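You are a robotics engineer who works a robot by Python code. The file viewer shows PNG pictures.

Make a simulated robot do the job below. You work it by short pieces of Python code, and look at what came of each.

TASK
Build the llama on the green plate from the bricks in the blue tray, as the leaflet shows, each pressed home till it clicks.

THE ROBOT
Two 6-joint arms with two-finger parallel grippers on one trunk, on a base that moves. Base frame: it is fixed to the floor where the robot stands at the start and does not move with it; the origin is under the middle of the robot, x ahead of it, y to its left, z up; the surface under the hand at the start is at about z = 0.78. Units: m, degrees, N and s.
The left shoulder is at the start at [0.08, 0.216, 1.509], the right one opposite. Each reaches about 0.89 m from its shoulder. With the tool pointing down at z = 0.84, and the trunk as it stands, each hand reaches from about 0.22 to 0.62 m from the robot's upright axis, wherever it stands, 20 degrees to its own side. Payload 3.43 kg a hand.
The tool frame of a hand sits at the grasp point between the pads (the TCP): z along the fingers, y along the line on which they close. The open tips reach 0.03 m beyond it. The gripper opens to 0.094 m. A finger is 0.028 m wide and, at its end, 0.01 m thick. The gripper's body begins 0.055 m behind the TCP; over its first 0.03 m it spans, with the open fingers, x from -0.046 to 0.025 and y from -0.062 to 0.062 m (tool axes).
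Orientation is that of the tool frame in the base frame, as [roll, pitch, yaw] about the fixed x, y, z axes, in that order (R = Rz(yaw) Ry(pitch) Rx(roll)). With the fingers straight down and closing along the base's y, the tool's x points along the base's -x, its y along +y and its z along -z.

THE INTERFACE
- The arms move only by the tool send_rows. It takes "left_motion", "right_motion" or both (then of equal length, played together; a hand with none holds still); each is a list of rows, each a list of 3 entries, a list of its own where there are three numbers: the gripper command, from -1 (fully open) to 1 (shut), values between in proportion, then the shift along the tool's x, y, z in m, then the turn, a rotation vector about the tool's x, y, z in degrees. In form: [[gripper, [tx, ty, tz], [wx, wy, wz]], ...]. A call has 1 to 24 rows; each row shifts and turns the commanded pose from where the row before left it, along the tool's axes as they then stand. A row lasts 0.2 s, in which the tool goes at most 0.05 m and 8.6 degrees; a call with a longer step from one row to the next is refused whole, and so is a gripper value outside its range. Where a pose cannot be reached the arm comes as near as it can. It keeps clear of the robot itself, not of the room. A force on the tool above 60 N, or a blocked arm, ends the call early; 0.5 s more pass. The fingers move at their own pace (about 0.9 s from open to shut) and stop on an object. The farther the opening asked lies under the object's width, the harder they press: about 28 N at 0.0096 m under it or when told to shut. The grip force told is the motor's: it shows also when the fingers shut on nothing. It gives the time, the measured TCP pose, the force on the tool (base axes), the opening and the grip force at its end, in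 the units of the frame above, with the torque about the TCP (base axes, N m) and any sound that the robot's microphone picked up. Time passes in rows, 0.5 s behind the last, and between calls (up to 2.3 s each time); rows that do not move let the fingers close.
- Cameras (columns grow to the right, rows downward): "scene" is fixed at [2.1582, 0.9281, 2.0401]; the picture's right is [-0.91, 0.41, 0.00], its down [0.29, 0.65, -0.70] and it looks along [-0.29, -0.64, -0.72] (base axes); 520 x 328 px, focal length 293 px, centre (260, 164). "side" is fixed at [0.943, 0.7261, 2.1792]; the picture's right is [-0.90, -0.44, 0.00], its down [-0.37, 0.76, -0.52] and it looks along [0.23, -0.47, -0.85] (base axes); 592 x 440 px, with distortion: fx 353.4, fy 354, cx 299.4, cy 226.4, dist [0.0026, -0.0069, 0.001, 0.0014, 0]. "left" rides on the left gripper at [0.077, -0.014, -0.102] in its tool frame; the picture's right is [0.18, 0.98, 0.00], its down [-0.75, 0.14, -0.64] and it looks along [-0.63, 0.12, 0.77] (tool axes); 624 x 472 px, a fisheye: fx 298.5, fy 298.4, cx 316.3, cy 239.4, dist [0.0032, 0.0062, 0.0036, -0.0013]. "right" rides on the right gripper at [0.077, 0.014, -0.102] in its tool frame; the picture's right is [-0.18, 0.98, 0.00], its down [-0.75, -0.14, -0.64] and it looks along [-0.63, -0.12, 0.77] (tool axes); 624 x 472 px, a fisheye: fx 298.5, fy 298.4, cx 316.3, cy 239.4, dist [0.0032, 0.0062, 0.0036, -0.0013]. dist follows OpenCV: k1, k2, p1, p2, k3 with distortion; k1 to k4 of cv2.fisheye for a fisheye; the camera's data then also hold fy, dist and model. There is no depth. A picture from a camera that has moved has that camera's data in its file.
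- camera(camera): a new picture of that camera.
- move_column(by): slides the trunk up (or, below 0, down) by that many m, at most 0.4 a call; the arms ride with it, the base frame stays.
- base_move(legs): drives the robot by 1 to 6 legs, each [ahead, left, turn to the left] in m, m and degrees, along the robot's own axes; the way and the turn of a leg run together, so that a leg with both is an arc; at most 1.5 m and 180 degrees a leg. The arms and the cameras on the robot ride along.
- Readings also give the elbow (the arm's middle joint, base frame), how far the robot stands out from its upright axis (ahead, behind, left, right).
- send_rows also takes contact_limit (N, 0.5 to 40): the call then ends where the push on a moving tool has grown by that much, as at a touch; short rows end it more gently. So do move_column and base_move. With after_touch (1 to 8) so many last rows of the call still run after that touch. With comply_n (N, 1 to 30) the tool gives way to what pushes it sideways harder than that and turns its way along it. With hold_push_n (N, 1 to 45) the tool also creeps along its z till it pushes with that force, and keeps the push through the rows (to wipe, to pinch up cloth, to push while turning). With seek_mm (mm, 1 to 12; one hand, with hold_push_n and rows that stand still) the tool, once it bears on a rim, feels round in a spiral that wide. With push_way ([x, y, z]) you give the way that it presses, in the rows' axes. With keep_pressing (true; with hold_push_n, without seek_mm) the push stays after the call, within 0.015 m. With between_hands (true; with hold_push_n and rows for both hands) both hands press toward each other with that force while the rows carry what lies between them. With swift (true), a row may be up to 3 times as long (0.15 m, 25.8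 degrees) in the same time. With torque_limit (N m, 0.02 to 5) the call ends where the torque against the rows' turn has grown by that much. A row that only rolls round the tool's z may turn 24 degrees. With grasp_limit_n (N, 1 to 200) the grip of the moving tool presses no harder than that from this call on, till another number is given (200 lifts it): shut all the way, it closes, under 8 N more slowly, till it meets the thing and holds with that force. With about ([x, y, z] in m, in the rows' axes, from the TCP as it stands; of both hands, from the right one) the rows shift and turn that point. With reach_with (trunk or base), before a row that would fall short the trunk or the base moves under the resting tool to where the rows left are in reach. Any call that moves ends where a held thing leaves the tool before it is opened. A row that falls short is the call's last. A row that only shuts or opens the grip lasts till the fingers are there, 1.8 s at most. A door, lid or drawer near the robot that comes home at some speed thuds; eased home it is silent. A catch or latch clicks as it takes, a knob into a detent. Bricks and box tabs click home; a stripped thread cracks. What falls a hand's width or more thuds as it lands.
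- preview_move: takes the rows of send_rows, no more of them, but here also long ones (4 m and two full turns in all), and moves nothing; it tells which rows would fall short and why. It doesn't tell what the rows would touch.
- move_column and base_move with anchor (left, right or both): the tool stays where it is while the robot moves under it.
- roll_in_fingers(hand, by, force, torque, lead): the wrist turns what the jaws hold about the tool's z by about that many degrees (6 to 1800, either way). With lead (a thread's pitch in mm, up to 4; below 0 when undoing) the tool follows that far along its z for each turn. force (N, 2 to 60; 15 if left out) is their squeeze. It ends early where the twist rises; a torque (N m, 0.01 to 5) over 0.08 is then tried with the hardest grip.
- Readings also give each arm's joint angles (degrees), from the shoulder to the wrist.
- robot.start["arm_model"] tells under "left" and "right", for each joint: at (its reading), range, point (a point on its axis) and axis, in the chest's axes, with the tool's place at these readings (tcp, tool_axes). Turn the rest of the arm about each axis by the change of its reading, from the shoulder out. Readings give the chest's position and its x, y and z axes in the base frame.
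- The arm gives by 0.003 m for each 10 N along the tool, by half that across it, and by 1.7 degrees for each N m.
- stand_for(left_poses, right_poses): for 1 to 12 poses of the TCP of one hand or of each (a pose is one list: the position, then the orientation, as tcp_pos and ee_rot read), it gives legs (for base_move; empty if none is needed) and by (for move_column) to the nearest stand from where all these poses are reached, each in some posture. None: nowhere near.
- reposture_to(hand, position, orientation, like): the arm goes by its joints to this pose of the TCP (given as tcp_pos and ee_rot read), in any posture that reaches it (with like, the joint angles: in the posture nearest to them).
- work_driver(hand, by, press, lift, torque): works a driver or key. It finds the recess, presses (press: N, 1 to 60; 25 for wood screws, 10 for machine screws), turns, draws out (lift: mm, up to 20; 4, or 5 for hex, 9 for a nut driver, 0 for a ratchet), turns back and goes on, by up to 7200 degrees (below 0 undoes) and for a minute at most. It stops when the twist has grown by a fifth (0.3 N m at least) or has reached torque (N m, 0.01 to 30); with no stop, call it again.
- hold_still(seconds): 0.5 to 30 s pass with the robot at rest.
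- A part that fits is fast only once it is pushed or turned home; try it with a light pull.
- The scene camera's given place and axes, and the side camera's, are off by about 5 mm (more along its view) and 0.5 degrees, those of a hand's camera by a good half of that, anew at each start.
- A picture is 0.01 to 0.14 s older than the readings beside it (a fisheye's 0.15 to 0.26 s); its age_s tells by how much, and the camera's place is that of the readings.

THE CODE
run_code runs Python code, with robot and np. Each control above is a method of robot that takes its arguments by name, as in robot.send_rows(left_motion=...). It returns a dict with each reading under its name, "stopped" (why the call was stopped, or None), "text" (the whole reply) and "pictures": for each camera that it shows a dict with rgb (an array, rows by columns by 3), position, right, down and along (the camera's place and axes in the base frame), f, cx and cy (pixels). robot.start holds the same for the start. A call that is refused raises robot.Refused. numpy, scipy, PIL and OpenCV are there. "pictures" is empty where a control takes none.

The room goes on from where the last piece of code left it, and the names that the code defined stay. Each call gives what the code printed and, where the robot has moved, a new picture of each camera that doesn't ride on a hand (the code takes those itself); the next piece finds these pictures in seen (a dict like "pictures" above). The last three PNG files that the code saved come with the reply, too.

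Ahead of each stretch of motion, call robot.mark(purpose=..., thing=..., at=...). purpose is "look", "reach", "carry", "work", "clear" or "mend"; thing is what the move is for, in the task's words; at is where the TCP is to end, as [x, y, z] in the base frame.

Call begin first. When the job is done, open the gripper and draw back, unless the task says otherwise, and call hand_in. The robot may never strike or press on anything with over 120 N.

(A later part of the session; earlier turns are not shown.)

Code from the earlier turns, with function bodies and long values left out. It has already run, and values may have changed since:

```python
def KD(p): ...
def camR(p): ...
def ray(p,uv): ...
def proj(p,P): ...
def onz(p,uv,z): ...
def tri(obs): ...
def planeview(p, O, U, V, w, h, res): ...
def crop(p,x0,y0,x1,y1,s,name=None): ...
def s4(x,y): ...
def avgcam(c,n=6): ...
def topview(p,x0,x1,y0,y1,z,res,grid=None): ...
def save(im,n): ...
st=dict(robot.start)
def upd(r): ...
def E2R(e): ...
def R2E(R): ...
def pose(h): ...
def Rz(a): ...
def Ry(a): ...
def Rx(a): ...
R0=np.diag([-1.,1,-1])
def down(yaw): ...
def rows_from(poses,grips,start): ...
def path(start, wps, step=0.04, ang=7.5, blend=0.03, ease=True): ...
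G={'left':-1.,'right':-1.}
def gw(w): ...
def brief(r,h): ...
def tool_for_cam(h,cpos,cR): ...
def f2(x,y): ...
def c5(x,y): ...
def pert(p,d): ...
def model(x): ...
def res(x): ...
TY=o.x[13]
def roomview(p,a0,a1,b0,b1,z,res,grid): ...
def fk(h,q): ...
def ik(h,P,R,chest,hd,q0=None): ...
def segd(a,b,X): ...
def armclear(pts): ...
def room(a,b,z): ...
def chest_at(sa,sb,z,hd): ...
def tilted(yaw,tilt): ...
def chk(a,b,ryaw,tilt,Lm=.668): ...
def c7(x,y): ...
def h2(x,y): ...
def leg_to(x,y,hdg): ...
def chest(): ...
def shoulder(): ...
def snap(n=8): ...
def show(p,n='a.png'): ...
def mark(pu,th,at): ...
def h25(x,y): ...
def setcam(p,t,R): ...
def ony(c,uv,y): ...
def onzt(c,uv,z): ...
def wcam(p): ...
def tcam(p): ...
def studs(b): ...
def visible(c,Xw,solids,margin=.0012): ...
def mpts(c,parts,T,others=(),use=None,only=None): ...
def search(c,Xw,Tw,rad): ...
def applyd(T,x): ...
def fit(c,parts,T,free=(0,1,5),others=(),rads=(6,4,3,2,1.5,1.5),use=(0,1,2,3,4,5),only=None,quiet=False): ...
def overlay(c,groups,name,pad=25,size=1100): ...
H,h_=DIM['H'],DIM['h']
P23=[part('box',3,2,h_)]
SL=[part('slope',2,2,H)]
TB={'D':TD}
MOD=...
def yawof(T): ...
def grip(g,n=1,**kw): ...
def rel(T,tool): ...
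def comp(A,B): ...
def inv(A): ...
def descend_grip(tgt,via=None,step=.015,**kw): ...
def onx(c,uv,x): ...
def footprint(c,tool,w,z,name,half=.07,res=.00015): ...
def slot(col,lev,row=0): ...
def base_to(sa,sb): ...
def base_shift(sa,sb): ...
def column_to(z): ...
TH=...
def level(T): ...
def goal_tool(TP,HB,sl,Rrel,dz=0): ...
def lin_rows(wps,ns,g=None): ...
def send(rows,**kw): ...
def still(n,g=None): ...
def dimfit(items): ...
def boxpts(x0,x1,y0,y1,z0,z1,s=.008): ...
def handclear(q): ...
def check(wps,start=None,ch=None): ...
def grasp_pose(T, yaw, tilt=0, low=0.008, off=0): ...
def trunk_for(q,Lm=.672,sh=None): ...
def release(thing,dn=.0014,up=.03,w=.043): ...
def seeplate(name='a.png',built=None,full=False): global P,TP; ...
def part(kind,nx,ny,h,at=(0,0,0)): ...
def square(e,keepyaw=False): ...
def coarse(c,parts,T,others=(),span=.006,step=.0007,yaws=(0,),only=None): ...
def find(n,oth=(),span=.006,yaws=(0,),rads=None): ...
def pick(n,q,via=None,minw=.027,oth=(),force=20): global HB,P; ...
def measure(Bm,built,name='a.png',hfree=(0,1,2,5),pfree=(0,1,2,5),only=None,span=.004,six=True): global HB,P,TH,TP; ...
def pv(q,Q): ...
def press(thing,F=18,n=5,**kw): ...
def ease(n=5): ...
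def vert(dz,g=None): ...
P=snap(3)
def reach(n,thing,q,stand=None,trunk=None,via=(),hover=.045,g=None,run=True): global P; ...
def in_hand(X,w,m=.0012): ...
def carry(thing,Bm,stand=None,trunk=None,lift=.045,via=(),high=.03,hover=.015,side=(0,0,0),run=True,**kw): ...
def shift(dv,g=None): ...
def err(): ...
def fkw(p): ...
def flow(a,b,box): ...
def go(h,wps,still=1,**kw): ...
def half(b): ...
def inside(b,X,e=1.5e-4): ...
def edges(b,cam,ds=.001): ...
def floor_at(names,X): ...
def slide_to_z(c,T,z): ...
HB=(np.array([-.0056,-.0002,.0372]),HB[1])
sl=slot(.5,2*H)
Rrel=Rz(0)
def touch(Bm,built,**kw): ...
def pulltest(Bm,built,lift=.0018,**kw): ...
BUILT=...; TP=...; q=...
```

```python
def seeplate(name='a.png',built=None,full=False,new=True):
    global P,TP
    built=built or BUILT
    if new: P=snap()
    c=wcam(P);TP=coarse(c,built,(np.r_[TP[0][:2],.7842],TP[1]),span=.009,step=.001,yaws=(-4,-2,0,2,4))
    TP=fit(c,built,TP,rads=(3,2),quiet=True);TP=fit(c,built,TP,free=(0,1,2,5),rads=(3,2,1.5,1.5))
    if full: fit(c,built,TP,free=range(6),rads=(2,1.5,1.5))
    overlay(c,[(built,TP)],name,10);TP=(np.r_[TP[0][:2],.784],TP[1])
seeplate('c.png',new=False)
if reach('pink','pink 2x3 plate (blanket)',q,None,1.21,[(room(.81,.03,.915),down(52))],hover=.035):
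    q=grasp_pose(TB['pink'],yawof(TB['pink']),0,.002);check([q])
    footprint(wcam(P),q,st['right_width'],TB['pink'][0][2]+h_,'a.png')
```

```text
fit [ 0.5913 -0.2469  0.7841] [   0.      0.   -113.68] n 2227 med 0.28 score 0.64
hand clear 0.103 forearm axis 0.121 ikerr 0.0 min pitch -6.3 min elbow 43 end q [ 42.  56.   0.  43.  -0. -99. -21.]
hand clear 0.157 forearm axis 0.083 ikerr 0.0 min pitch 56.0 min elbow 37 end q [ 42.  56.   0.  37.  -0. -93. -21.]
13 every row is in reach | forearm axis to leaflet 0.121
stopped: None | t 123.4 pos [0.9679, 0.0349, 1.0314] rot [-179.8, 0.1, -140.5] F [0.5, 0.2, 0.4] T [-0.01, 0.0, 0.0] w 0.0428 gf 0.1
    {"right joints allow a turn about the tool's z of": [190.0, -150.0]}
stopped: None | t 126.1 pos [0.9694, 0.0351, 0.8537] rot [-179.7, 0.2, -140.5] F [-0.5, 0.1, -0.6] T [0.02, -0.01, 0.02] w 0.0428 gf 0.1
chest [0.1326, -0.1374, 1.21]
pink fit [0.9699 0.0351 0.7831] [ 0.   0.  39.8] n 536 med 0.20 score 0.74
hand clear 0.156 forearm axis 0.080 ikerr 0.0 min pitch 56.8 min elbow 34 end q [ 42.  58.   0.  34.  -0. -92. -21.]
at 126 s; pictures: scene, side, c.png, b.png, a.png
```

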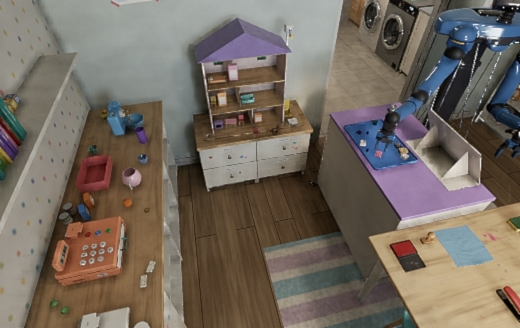

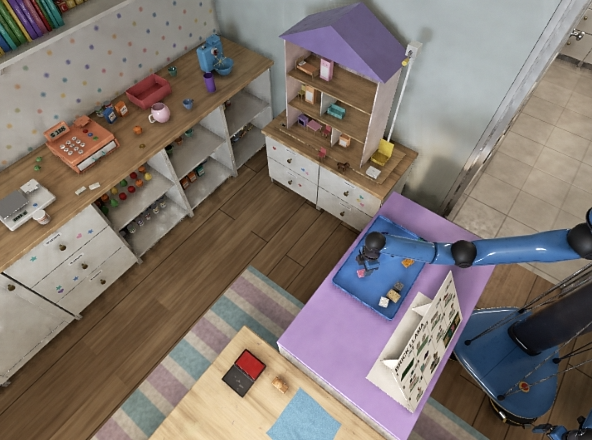

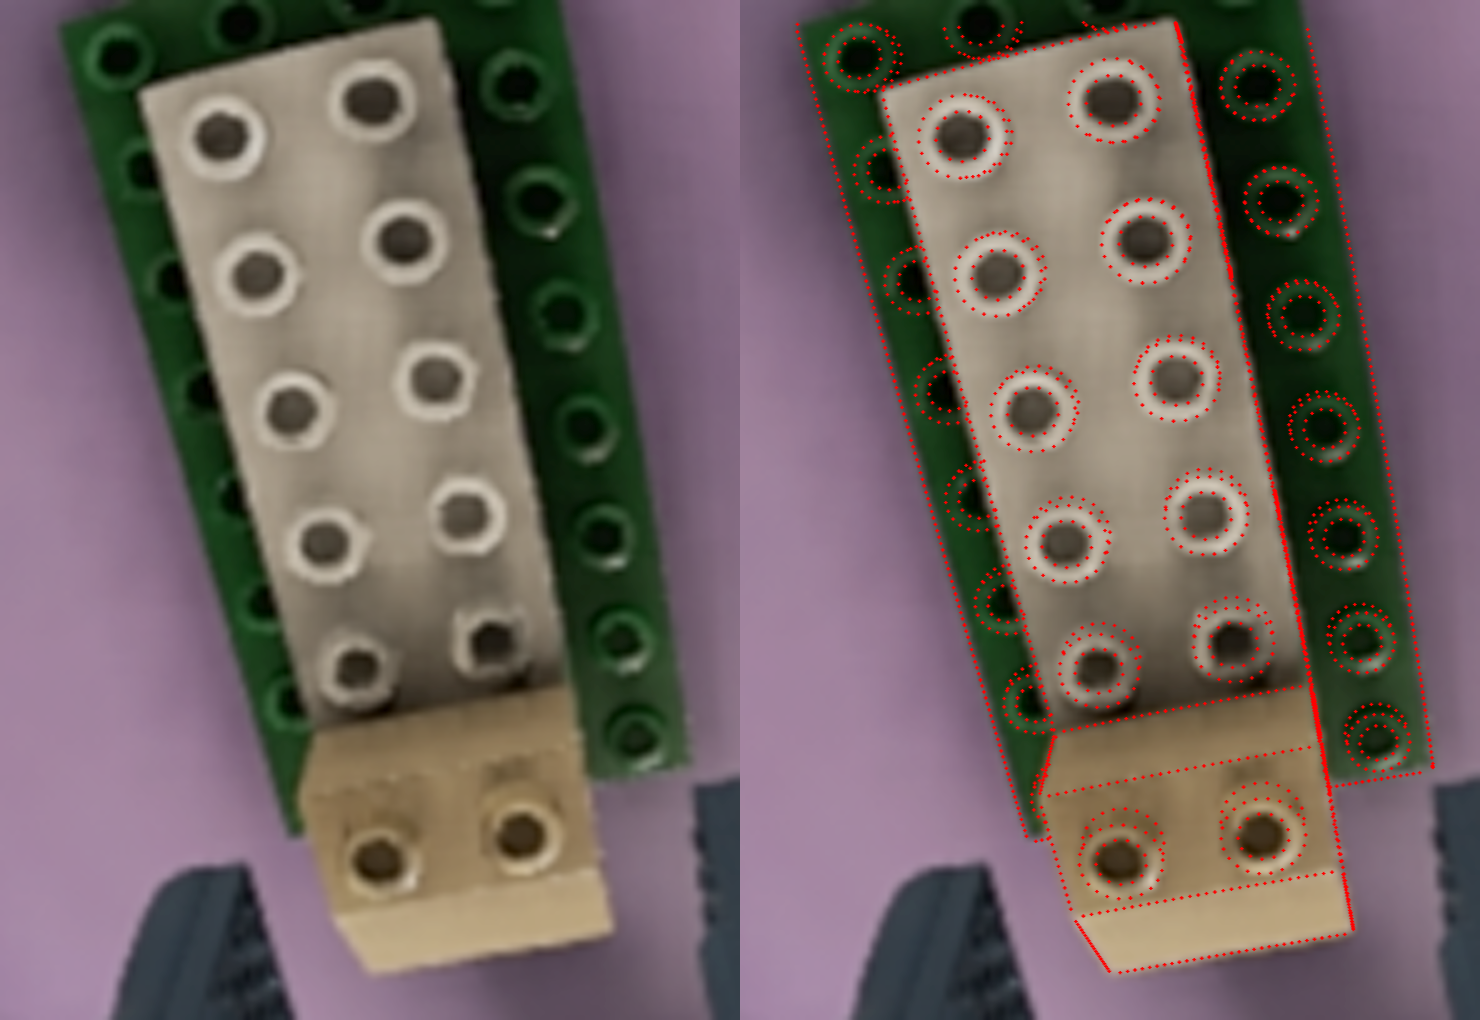

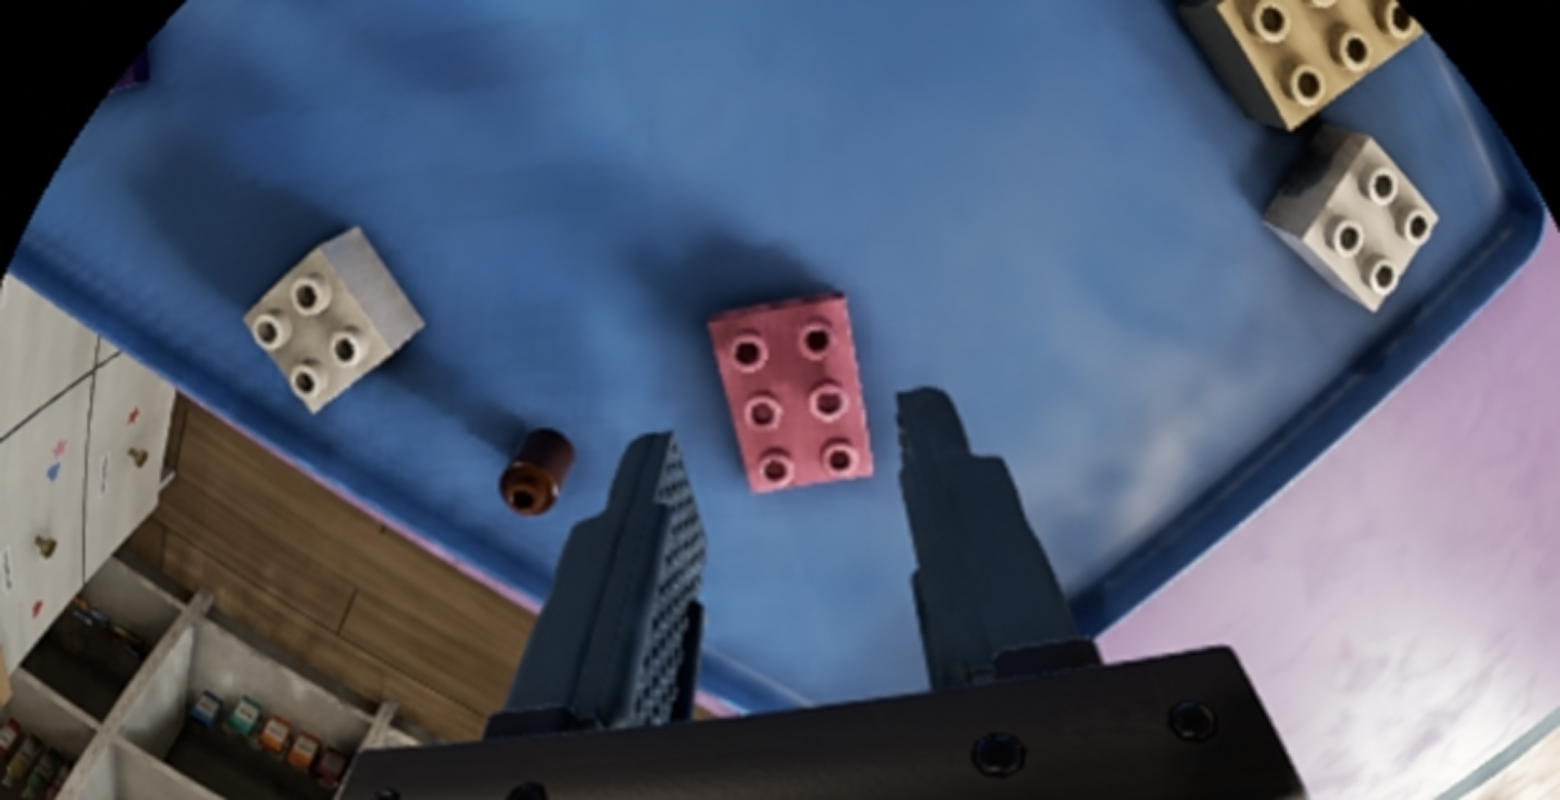

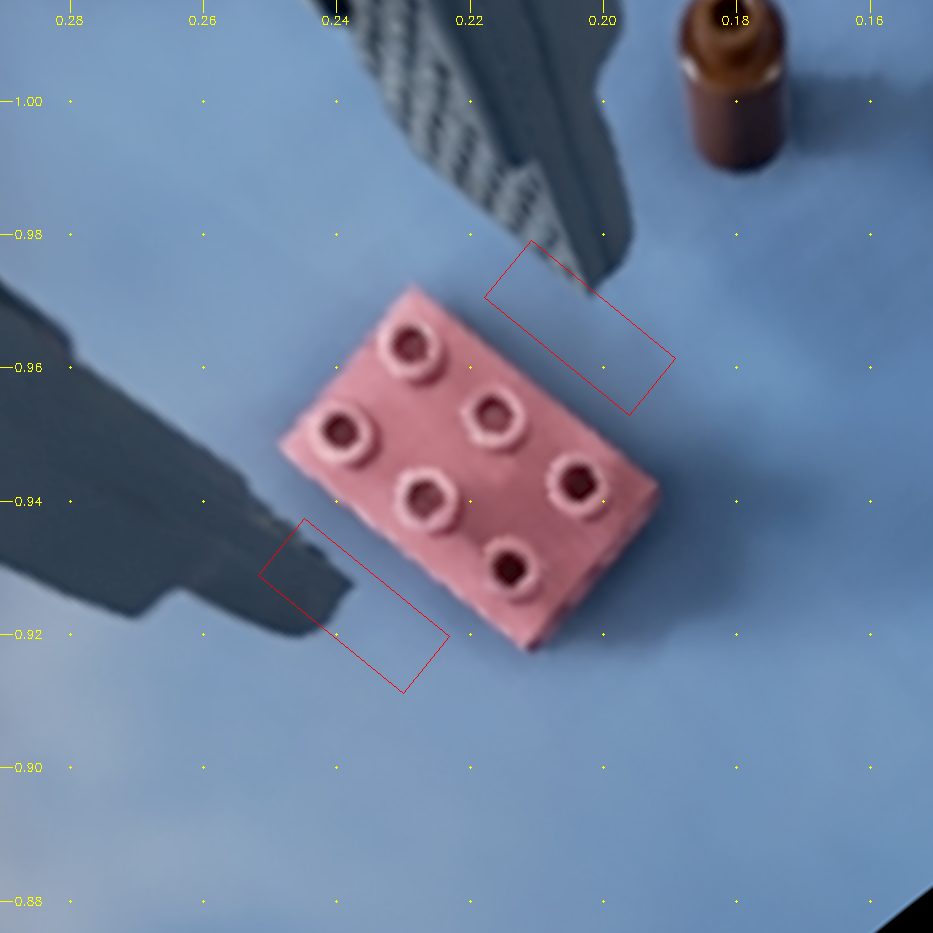

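```python
for n in('C','e1','A'): 
    TB[n]=(np.r_[TB[n][0][:2],.783],TB[n][1]) if n!='e1' else (room(1.001,.18,.783),TB[n][1]); find(n)
def down_to_floor(n):
    global P
    T=TB[n];y=yawof(T);y+=round((yawof((0,pose('right')[1]@R0))-y)/90)*90
    rows=lin_rows([grasp_pose(T,y,0,.02),grasp_pose(T,y,0,.006),grasp_pose(T,y,0,-.003)],[3,3,6])+[[G['right'],[0,0,-.0011],[0,0,0]]]+still(2)
    r=send(rows,contact_limit=2.5,after_touch=3)
    P=snap(4);find(n);e=rel(TB[n],P['tool']);print('between fingers',e[0]*1000,R2E(R0@e[1]));overlay(wcam(P),[(MOD[n],TB[n])],'a.png',30);return e
e=down_to_floor('pink')
```

```text
C fit [ 0.998  -0.0801  0.7836] [ 0.   0.  54.1] n 384 med 0.15 score 0.82
e1 fit [ 1.0158 -0.0153  0.7839] [  0.     0.   -11.06] n 135 med 0.33 score 0.58
A fit [0.8489 0.1232 0.7831] [ 0.    0.   93.99] n 425 med 0.11 score 0.81
stopped: None | t 130.1 pos [0.969, 0.0335, 0.8144] rot [179.7, -0.2, -140.1] F [0.1, 0.9, 0.1] T [0.01, 0.02, -0.04] w 0.0428 gf 0.1
    {'left_mean force': [0.16, 0.22, 0.16], 'right_mean force': [0.13, -0.05, 0.04], "right joints allow a turn about the tool's z of": [190.0, -150.0], 'a touch in row 11; it went on from row 13': ''}
pink fit [0.9694 0.0344 0.7814] [ 0.    0.   40.03] n 491 med 0.22 score 0.68
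between fingers [-1.0601  0.2744 33.0166] [-0.3005 -0.1993  0.1325]
at 130 s; pictures: scene, side, a.png
```

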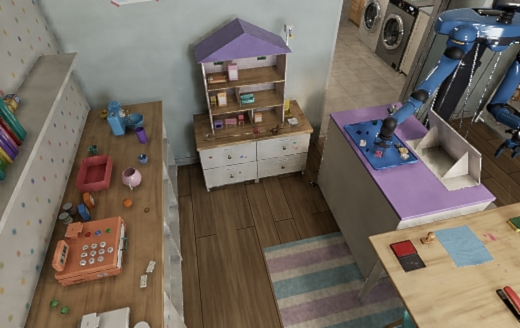

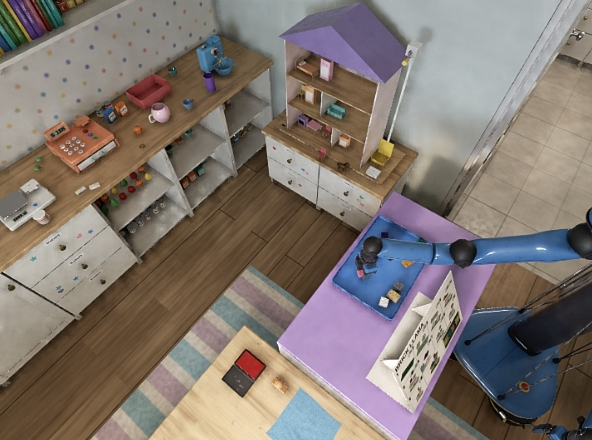

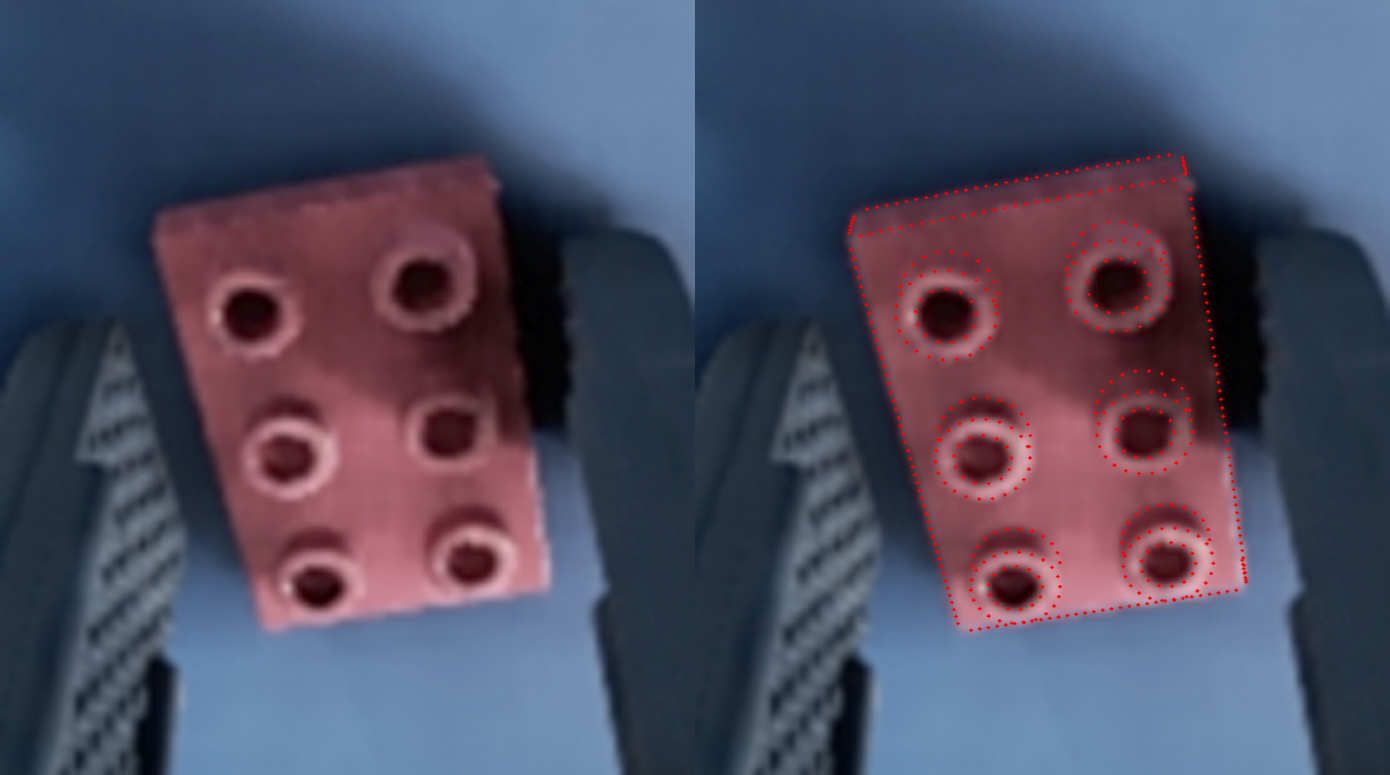

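```python
def close_on(n,e,force=20):
    global P,HB
    r=grip(1,1,grasp_limit_n=force)
    P=snap();c=wcam(P);T=comp(P['tool'],square(e,MOD[n][0]['kind']=='round'))
    T=fit(c,MOD[n],T,free=(0,1,2) if n in('e1','e2') else (0,1,2,5),rads=(2,2,1.5,1.5));HB=rel(T,P['tool']);print('in hand',HB[0]*1000,R2E(R0@HB[1]))
    overlay(c,[(MOD[n],T)],'b.png',25)
    return r['right_width']>.012 and fit.last['score']>.4
if close_on('pink',e):
    sl=slot(3,2*H);Rrel=Rz(180)
    carry('pink 2x3 plate (blanket)',P23,(.333,-.17),1.385,via=[(room(.81,.03,.905),down(52))],high=.038,hover=.028)
```

```text
stopped: None | t 131.5 pos [0.9686, 0.0356, 0.8142] rot [179.7, -0.2, -140.1] F [-0.3, 0.7, 0.9] T [0.0, -0.01, 0.04] w 0.0313 gf 16.7
    {'left_mean force': [-0.01, 0.02, -0.22], 'right_mean force': [-0.09, 0.01, 0.19], "right joints allow a turn about the tool's z of": [190.0, -150.0]}
fit [0.9695 0.0364 0.7812] [ 0.3  0.  40.1] n 398 med 0.24 score 0.60
in hand [-1.3768 -0.1352 33.0446] [-0.0007 -0.1989  0.2029]
hand clear 0.100 forearm axis 0.114 ikerr 0.0 min pitch -7.4 min elbow 44 end q [  63.   -7.    0.  118.   -0. -111.  -68.]
hand clear 0.213 forearm axis 0.275 ikerr 0.0 min pitch -8.7 min elbow 111 end q [  63.   -9.    0.  111.   -0. -102.  -68.]
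stopped: None | t 134.3 pos [0.969, 0.0354, 0.9898] rot [179.7, -0.1, -140.1] F [1.4, -0.9, -0.2] T [-0.06, 0.02, 0.02] w 0.0313 gf 16.6
chest [0.1328, -0.1377, 1.3839]
12 every row is in reach | forearm axis to leaflet 0.114
stopped: None | t 137.2 pos [0.6601, -0.1826, 0.8943] rot [-179.7, -0.3, -114.2] F [-0.8, 0.4, 0.2] T [-0.01, -0.02, -0.01] w 0.0313 gf 16.9
    {"right joints allow a turn about the tool's z of": [240.0, -100.0]}
stopped: None | t 138.9 pos [0.5929, -0.2396, 0.8948] rot [-179.7, -0.2, -114.2] F [-0.7, -0.2, -0.5] T [-0.02, -0.03, -0.01] w 0.0313 gf 16.2
shoulder [ 0.3303 -0.169   1.3838] 72.09651271409506
1 every row is in reach | forearm axis to leaflet 0.279
stopped: None | t 140.0 pos [0.5946, -0.2389, 0.8832] rot [-179.8, -0.2, -113.7] F [-0.4, 0.1, 0.9] T [0.01, -0.01, -0.02] w 0.0313 gf 16.2
    {'left_mean force': [0.23, 0.16, 0.1], 'right_mean force': [-0.04, 0.24, -0.19], "right joints allow a turn about the tool's z of": [240.0, -100.0]}
fit [ 0.5955 -0.2377  0.8499] [-0.2   0.   66.31] n 398 med 0.23 score 0.64
fit [ 0.5955 -0.2377  0.8499] [-0.62  0.04 66.22] n 393 med 0.23 score 0.64
fit [ 0.5902 -0.246   0.7843] [   0.      0.   -113.73] n 1480 med 0.29 score 0.58
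fit [ 0.5903 -0.246   0.7843] [  -0.02    0.25 -113.7 ] n 1481 med 0.29 score 0.59
in hand [-1.5946 -0.2168 33.2954] [-0.     -0.1983  0.0099] | off slot mm [-1.7709  1.4502 27.2146] [ 0.2    -0.0018  0.0455]
at 140 s; pictures: scene, side, b.png, a.png
```

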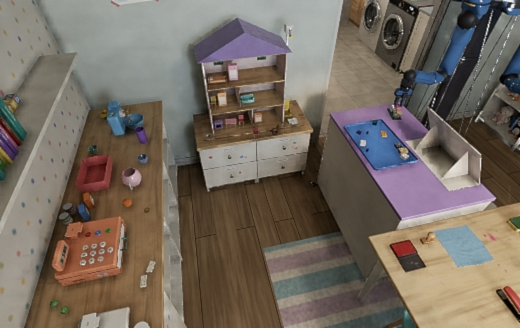

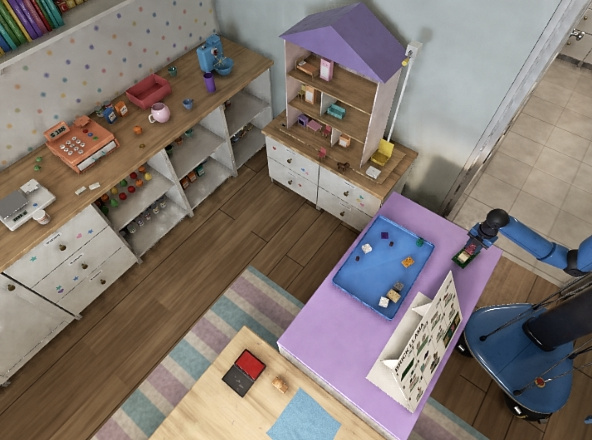

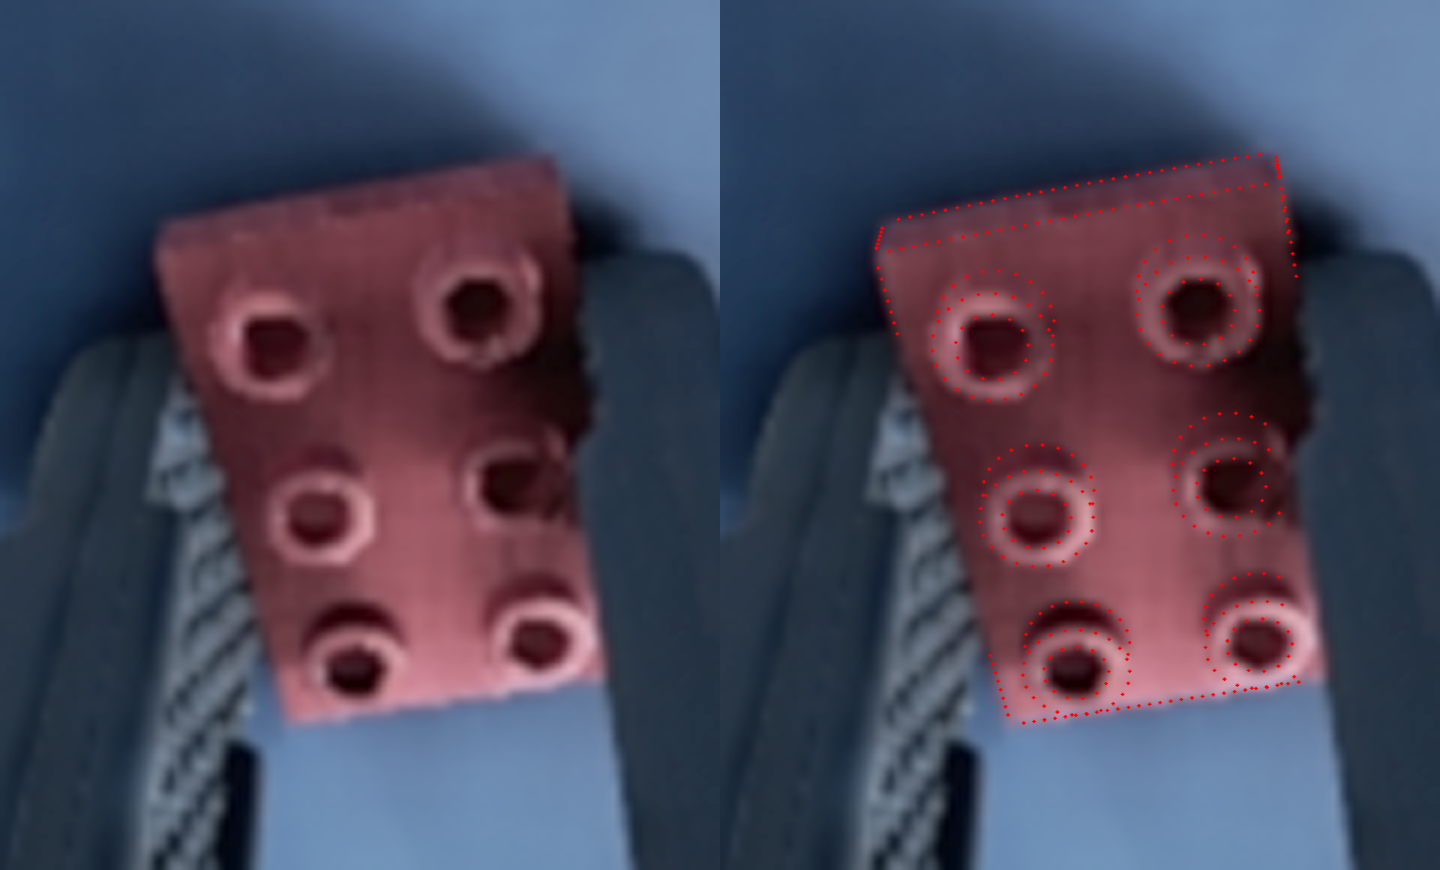

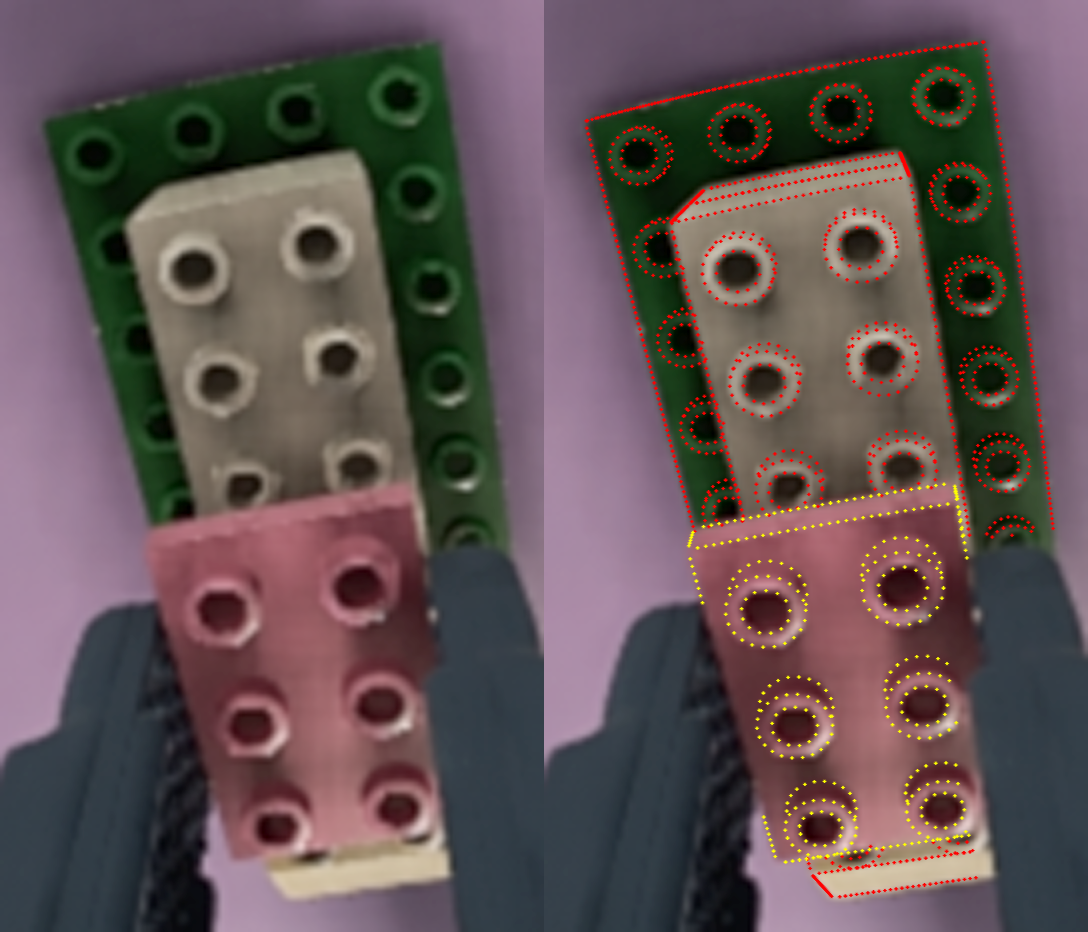

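```python
def touch(Bm,built,pre=(),**kw):
    h0=(comp(pose('right'),HB)[0]-TP[0]-TP[1]@sl)[2];w=[];ns=[]
    for dx,dy,h in list(pre)+[(0,0,.007 if h0>.009 else .0065)]:
        w.append(goal_tool(TP,HB,sl+[dx,dy,0],Rrel,h));ns.append(max(1,int(np.ceil((h0-h)/.005))));h0=h
    r=send(lin_rows(w+[goal_tool(TP,HB,sl,Rrel,-.001)],ns+[6]),contact_limit=3.5)
    measure(Bm,built,six=False,span=.002,**kw);e=rel(TH,TP)
    return np.linalg.norm((e[0]-sl)[:2])<.0011 and abs(R2E(e[1]@Rrel.T)[2])<2 and (e[0]-sl)[2]<.0048
if touch(P23,BUILT,pre=[(.002,0,.022),(.0015,0,.013)]):
    r=press('pink 2x3 plate (blanket)',24,6)
    measure(P23,BUILT,span=.002)
```

```text
stopped: stopped in row 11 (right hand): the force on the tool changed by as much as was asked; the commanded pose now lies on the row's line, as far along as the tool got | t 142.6 pos [0.5925, -0.2419, 0.8594] rot [179.6, -0.3, -113.7] F [-0.6, -0.7, 0.7] T [0.04, -0.03, 0.01] w 0.0313 gf 17.1
    {"right joints allow a turn about the tool's z of": [240.0, -100.0], 'stopped in row 11 (right hand)': "the force on the tool changed by as much as was asked; the commanded pose now lies on the row's line, as far along as the tool got"}
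fit [ 0.5929 -0.2408  0.8264] [ 0.4  0.1 66.3] n 398 med 0.23 score 0.65
fit [ 0.5906 -0.2475  0.7835] [   0.      0.   -113.75] n 1391 med 0.29 score 0.61
in hand [-1.3951 -0.1647 32.9498] [ 0.     -0.1983  0.0033] | off slot mm [ 0.927  -0.5583  4.5027] [-0.4    -0.1017  0.0488]
stopped: None | t 144.0 pos [0.5921, -0.2421, 0.8593] rot [179.8, 0.0, -113.6] F [-1.1, 1.6, 23.2] T [0.14, 0.12, 0.0] w 0.0308 gf 27.4
    {'left_mean force': [0.1, -0.17, -0.04], 'right_mean force': [-0.34, 0.04, 19.7], "right joints allow a turn about the tool's z of": [240.0, -100.0]}
fit [ 0.5927 -0.2409  0.8264] [ 0.2  -0.2  66.42] n 393 med 0.22 score 0.65
fit [ 0.5927 -0.2409  0.8265] [-0.06  0.09 66.37] n 393 med 0.23 score 0.65
fit [ 0.5906 -0.2475  0.7836] [   0.      0.   -113.72] n 1379 med 0.28 score 0.62
fit [ 0.5906 -0.2474  0.7836] [  -0.04    0.15 -113.69] n 1380 med 0.27 score 0.63
in hand [-1.3767 -0.1632 32.9073] [ 0.     -0.1983  0.0184] | off slot mm [ 1.0725 -0.7477  4.4315] [-0.2     0.1983  0.1422]
at 144 s; pictures: scene, side, a.png
```

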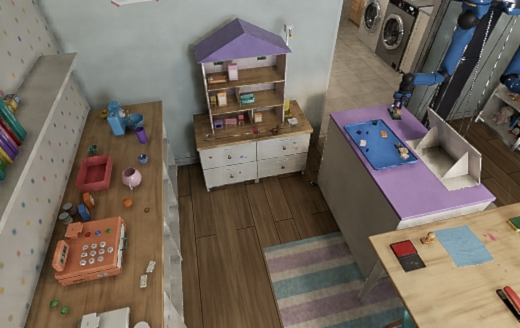

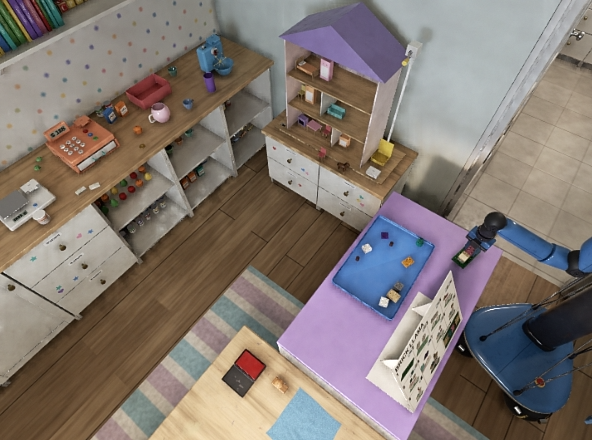

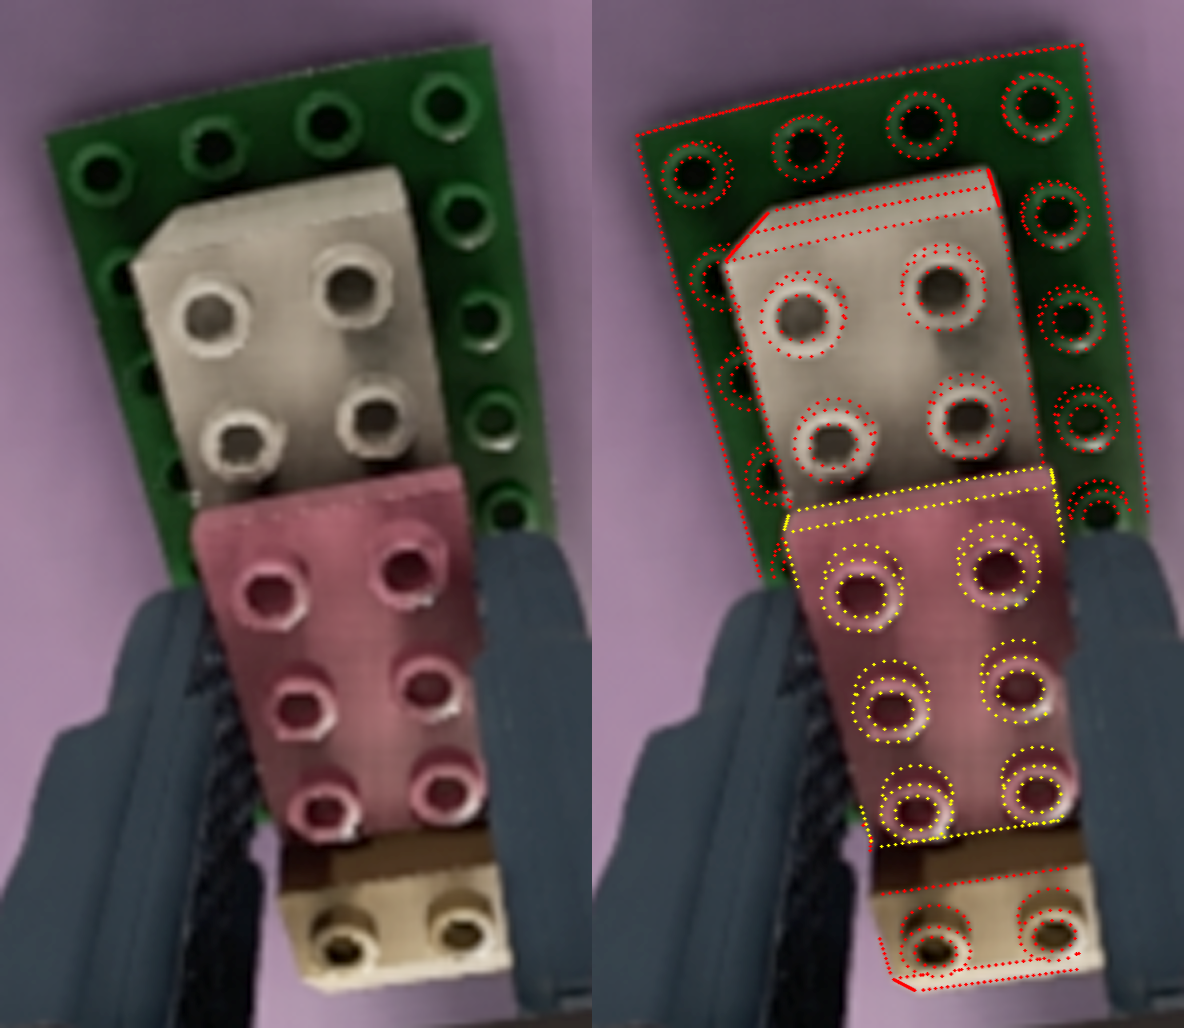

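```python
def realign(Bm,built,up=.0012,**kw):
    F=st['right_wrist_force'][2]
    send([vert(up+max(0,F)/2200),shift(-err())]+still(3))
    measure(Bm,built,span=.002,six=False,**kw)
def settle_down(Bm,built,**kw):
    h=(rel(TH,TP)[0]-sl)[2];e=err()
    rows=([shift(-e)] if np.linalg.norm(e)>.0003 else [])+[vert(-.0013)]*int(np.ceil((h+.001)/.0013))
    send(rows,contact_limit=3.5);measure(Bm,built,six=False,span=.002,**kw);return true_()
def true_():
    e=rel(TH,TP);d=e[0]-sl
    return (np.linalg.norm(d[:2])<.0006 or (np.linalg.norm(d[:2])<.0011 and d[2]<.0036)) and abs(R2E(e[1]@Rrel.T)[2])<2 and d[2]<.0048
_touch=touch
def touch(*a,**k): _touch(*a,**k);return true_()
mark('mend','pink 2x3 plate (blanket)',goal_tool(TP,HB,sl,Rrel)[0])
ease(4);realign(P23,BUILT)
if settle_down(P23,BUILT):
    r=press('pink 2x3 plate (blanket)',24,6)
    measure(P23,BUILT,span=.002)
```

```text
stopped: None | t 145.0 pos [0.592, -0.2423, 0.8594] rot [179.6, -0.3, -113.7] F [0.6, 0.1, 0.6] T [0.05, -0.01, 0.01] w 0.0308 gf 27.7
    {'left_mean force': [-0.24, -0.26, -0.03], 'right_mean force': [-0.47, 0.16, 6.26], "right joints allow a turn about the tool's z of": [240.0, -100.0]}
stopped: None | t 146.1 pos [0.5923, -0.2421, 0.8602] rot [179.6, -0.3, -113.7] F [-0.2, 0.6, -0.3] T [0.02, 0.04, 0.02] w 0.0308 gf 26.9
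    {'left_mean force': [-0.09, 0.26, 0.0], 'right_mean force': [0.16, 0.44, 0.02], "right joints allow a turn about the tool's z of": [240.0, -100.0]}
fit [ 0.5927 -0.241   0.8273] [ 0.4   0.1  66.31] n 393 med 0.23 score 0.65
fit [ 0.5907 -0.2475  0.7835] [   0.      0.   -113.78] n 1388 med 0.29 score 0.61
in hand [-1.3838 -0.1621 32.9291] [ 0.     -0.1983  0.0158] | off slot mm [ 1.166  -0.7937  5.3243] [-0.4001 -0.1016  0.0917]
stopped: stopped in row 5 (right hand): the force on the tool changed by as much as was asked; the commanded pose now lies on the row's line, as far along as the tool got | t 147.6 pos [0.5942, -0.2408, 0.8594] rot [179.6, -0.3, -113.7] F [0.6, 1.6, 0.1] T [-0.02, -0.03, 0.05] w 0.0308 gf 27.2
    {"right joints allow a turn about the tool's z of": [240.0, -100.0], 'stopped in row 5 (right hand)': "the force on the tool changed by as much as was asked; the commanded pose now lies on the row's line, as far along as the tool got"}
fit [ 0.5946 -0.2397  0.8265] [ 0.4   0.1  66.28] n 393 med 0.21 score 0.64
fit [ 0.5915 -0.247   0.7846] [   0.      0.   -113.78] n 1385 med 0.29 score 0.61
in hand [-1.3931 -0.1628 32.9299] [ 0.0002 -0.1985 -0.0161] | off slot mm [ 0.0431 -0.0694  3.4916] [-0.4001 -0.1016  0.0594]
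stopped: None | t 148.9 pos [0.5951, -0.2408, 0.8558] rot [179.6, -0.2, -113.7] F [-2.3, -0.5, 24.4] T [0.05, 0.2, -0.01] w 0.0308 gf 27.7
    {'left_mean force': [-0.12, -0.04, -0.14], 'right_mean force': [-1.08, -0.21, 16.76], "right joints allow a turn about the tool's z of": [240.0, -100.0], 'heard': 'click'}
fit [ 0.5955 -0.2396  0.8228] [ 0.4   0.   66.29] n 393 med 0.26 score 0.60
fit [ 0.5955 -0.2397  0.823 ] [ 0.28  0.3  66.26] n 393 med 0.26 score 0.60
fit [ 0.5924 -0.2469  0.7842] [   0.     0.  -113.8] n 1378 med 0.29 score 0.61
fit [ 0.5923 -0.2468  0.7843] [  -0.15    0.2  -113.73] n 1378 med 0.28 score 0.63
in hand [-1.3737 -0.1586 32.9547] [ 0.0001 -0.1984 -0.0058] | off slot mm [ 0.0915 -0.0365  0.2088] [-0.4001 -0.0016  0.0946]
at 149 s; pictures: scene, side, a.png
```

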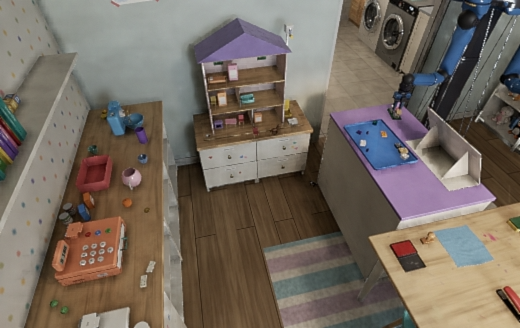

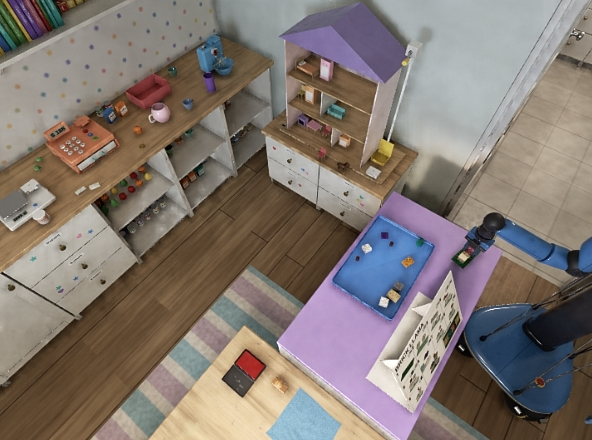

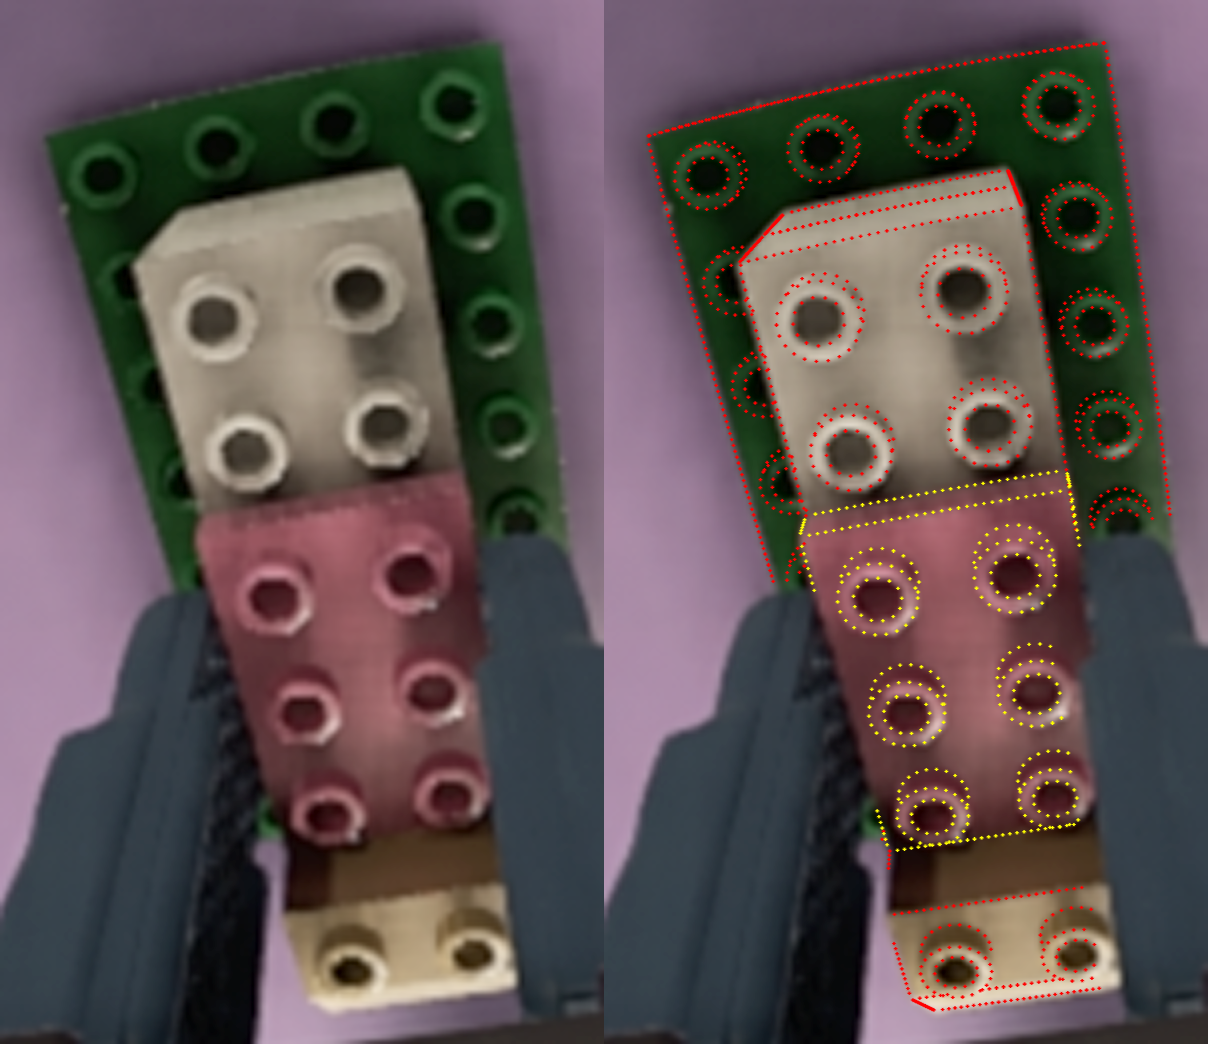

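```python
def pulltest(Bm,built,lift=.002,**kw):
    z0=(rel(TH,TP)[0]-sl)[2]
    ease(4);F=st['right_wrist_force'][2];zp=fk('right',st['right_joint angles'])[1][2]
    r=send([vert(lift)]+still(2))
    measure(Bm,built,six=False,span=.002,**kw);z1=(rel(TH,TP)[0]-sl)[2];up=fkw(P)[0][2]-zp
    pulltest.rise=lift
    print('pull: brick moved %.2f mm on the model, hand rose %.1f mm, Fz %.1f'%((z1-z0)*1000,up*1000,r['right_mean force'][2]))
    return abs(z1-z0)<.0004
def release(thing,dn=.0014,up=.03,w=.043):
    p,R=pose('right');g=gw(w)
    mark('clear',thing,p+[0,0,up])
    rows=([vert(-dn)]+still(1) if dn else [])+still(1,g)+[vert(up*f,g) for f in(.4,.6)]
    r=send(rows);G['right']=g;return r
if pulltest(P23,BUILT):
    release('pink 2x3 plate (blanket)',dn=pulltest.rise,up=.04,w=.042)
    BUILT=BUILT+[part('box',3,2,h_,slot(3,2*H))];seeplate('c.png')
    TB['teal']=(room(.8205,-.056,.7825),Rz(28.6))
    q=grasp_pose(TB['teal'],-72+TY,0,.008,.0055)
    if reach('teal','teal round 2x2 brick (pack)',q,None,None,[(room(.72,-.085,.897),down(2+TY))],hover=.04):
        q=grasp_pose(TB['teal'],-72+TY,0,.008,.0055);check([q])
        footprint(wcam(P),q,st['right_width'],TB['teal'][0][2]+.012,'a.png')
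```

```text
stopped: None | t 149.9 pos [0.5952, -0.2408, 0.8558] rot [179.6, -0.2, -113.7] F [-0.1, -0.6, 0.8] T [0.03, -0.05, 0.0] w 0.0308 gf 27.7
    {'left_mean force': [0.1, -0.01, -0.07], 'right_mean force': [-0.7, -0.45, 6.49], "right joints allow a turn about the tool's z of": [240.0, -100.0]}
stopped: None | t 150.6 pos [0.5957, -0.24, 0.8572] rot [179.6, -0.3, -113.7] F [0.8, 0.2, -1.0] T [0.03, 0.0, 0.03] w 0.0308 gf 27.7
    {'left_mean force': [-0.18, 0.2, 0.1], 'right_mean force': [-0.13, 0.03, -0.64], "right joints allow a turn about the tool's z of": [240.0, -100.0]}
fit [ 0.5961 -0.2388  0.8242] [ 0.4   0.1  66.33] n 393 med 0.25 score 0.60
fit [ 0.593  -0.2461  0.7857] [   0.      0.   -113.79] n 1377 med 0.28 score 0.62
in hand [-1.4026 -0.1676 33.0026] [-0.     -0.1982  0.0294] | off slot mm [ 0.0376 -0.0305  0.1317] [-0.4001 -0.1016  0.1148]
pull: brick moved -0.08 mm on the model, hand rose 1.6 mm, Fz -0.6
stopped: None | t 152.7 pos [0.594, -0.2407, 0.8959] rot [179.6, -0.4, -114.3] F [0.3, -0.2, -1.0] T [0.0, 0.02, 0.0] w 0.0415 gf 0.1
    {"right joints allow a turn about the tool's z of": [240.0, -100.0]}
fit [ 0.5901 -0.2472  0.7857] [   0.      0.   -114.41] n 2283 med 0.29 score 0.59
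hand clear 0.129 forearm axis 0.229 ikerr 0.0 min pitch -6.1 min elbow 72 end q [ 59.  24.   0.  72.  -0. -96.  86.]
hand clear 0.154 forearm axis 0.229 ikerr 0.0 min pitch 24.2 min elbow 64 end q [ 59.  25.   0.  64.  -0. -89.  86.]
22 every row is in reach | forearm axis to leaflet 0.229
stopped: None | t 157.9 pos [0.7931, -0.2055, 0.8613] rot [179.8, 0.1, 97.2] F [-0.2, -0.7, -0.6] T [0.0, -0.01, 0.0] w 0.0415 gf 0.1
    {'left_mean force': [-0.25, 0.03, 0.02], 'right_mean force': [-0.33, -0.15, 0.27], "right joints allow a turn about the tool's z of": [80.0, -250.0]}
teal fit [ 0.7933 -0.2114  0.784 ] [ 0.    0.   29.05] n 309 med 0.29 score 0.50
hand clear 0.151 forearm axis 0.228 ikerr 0.0 min pitch 23.9 min elbow 65 end q [ 58.  24.   0.  65.  -0. -89.  86.]
at 158 s; pictures: scene, side, c.png, b.png, a.png
```

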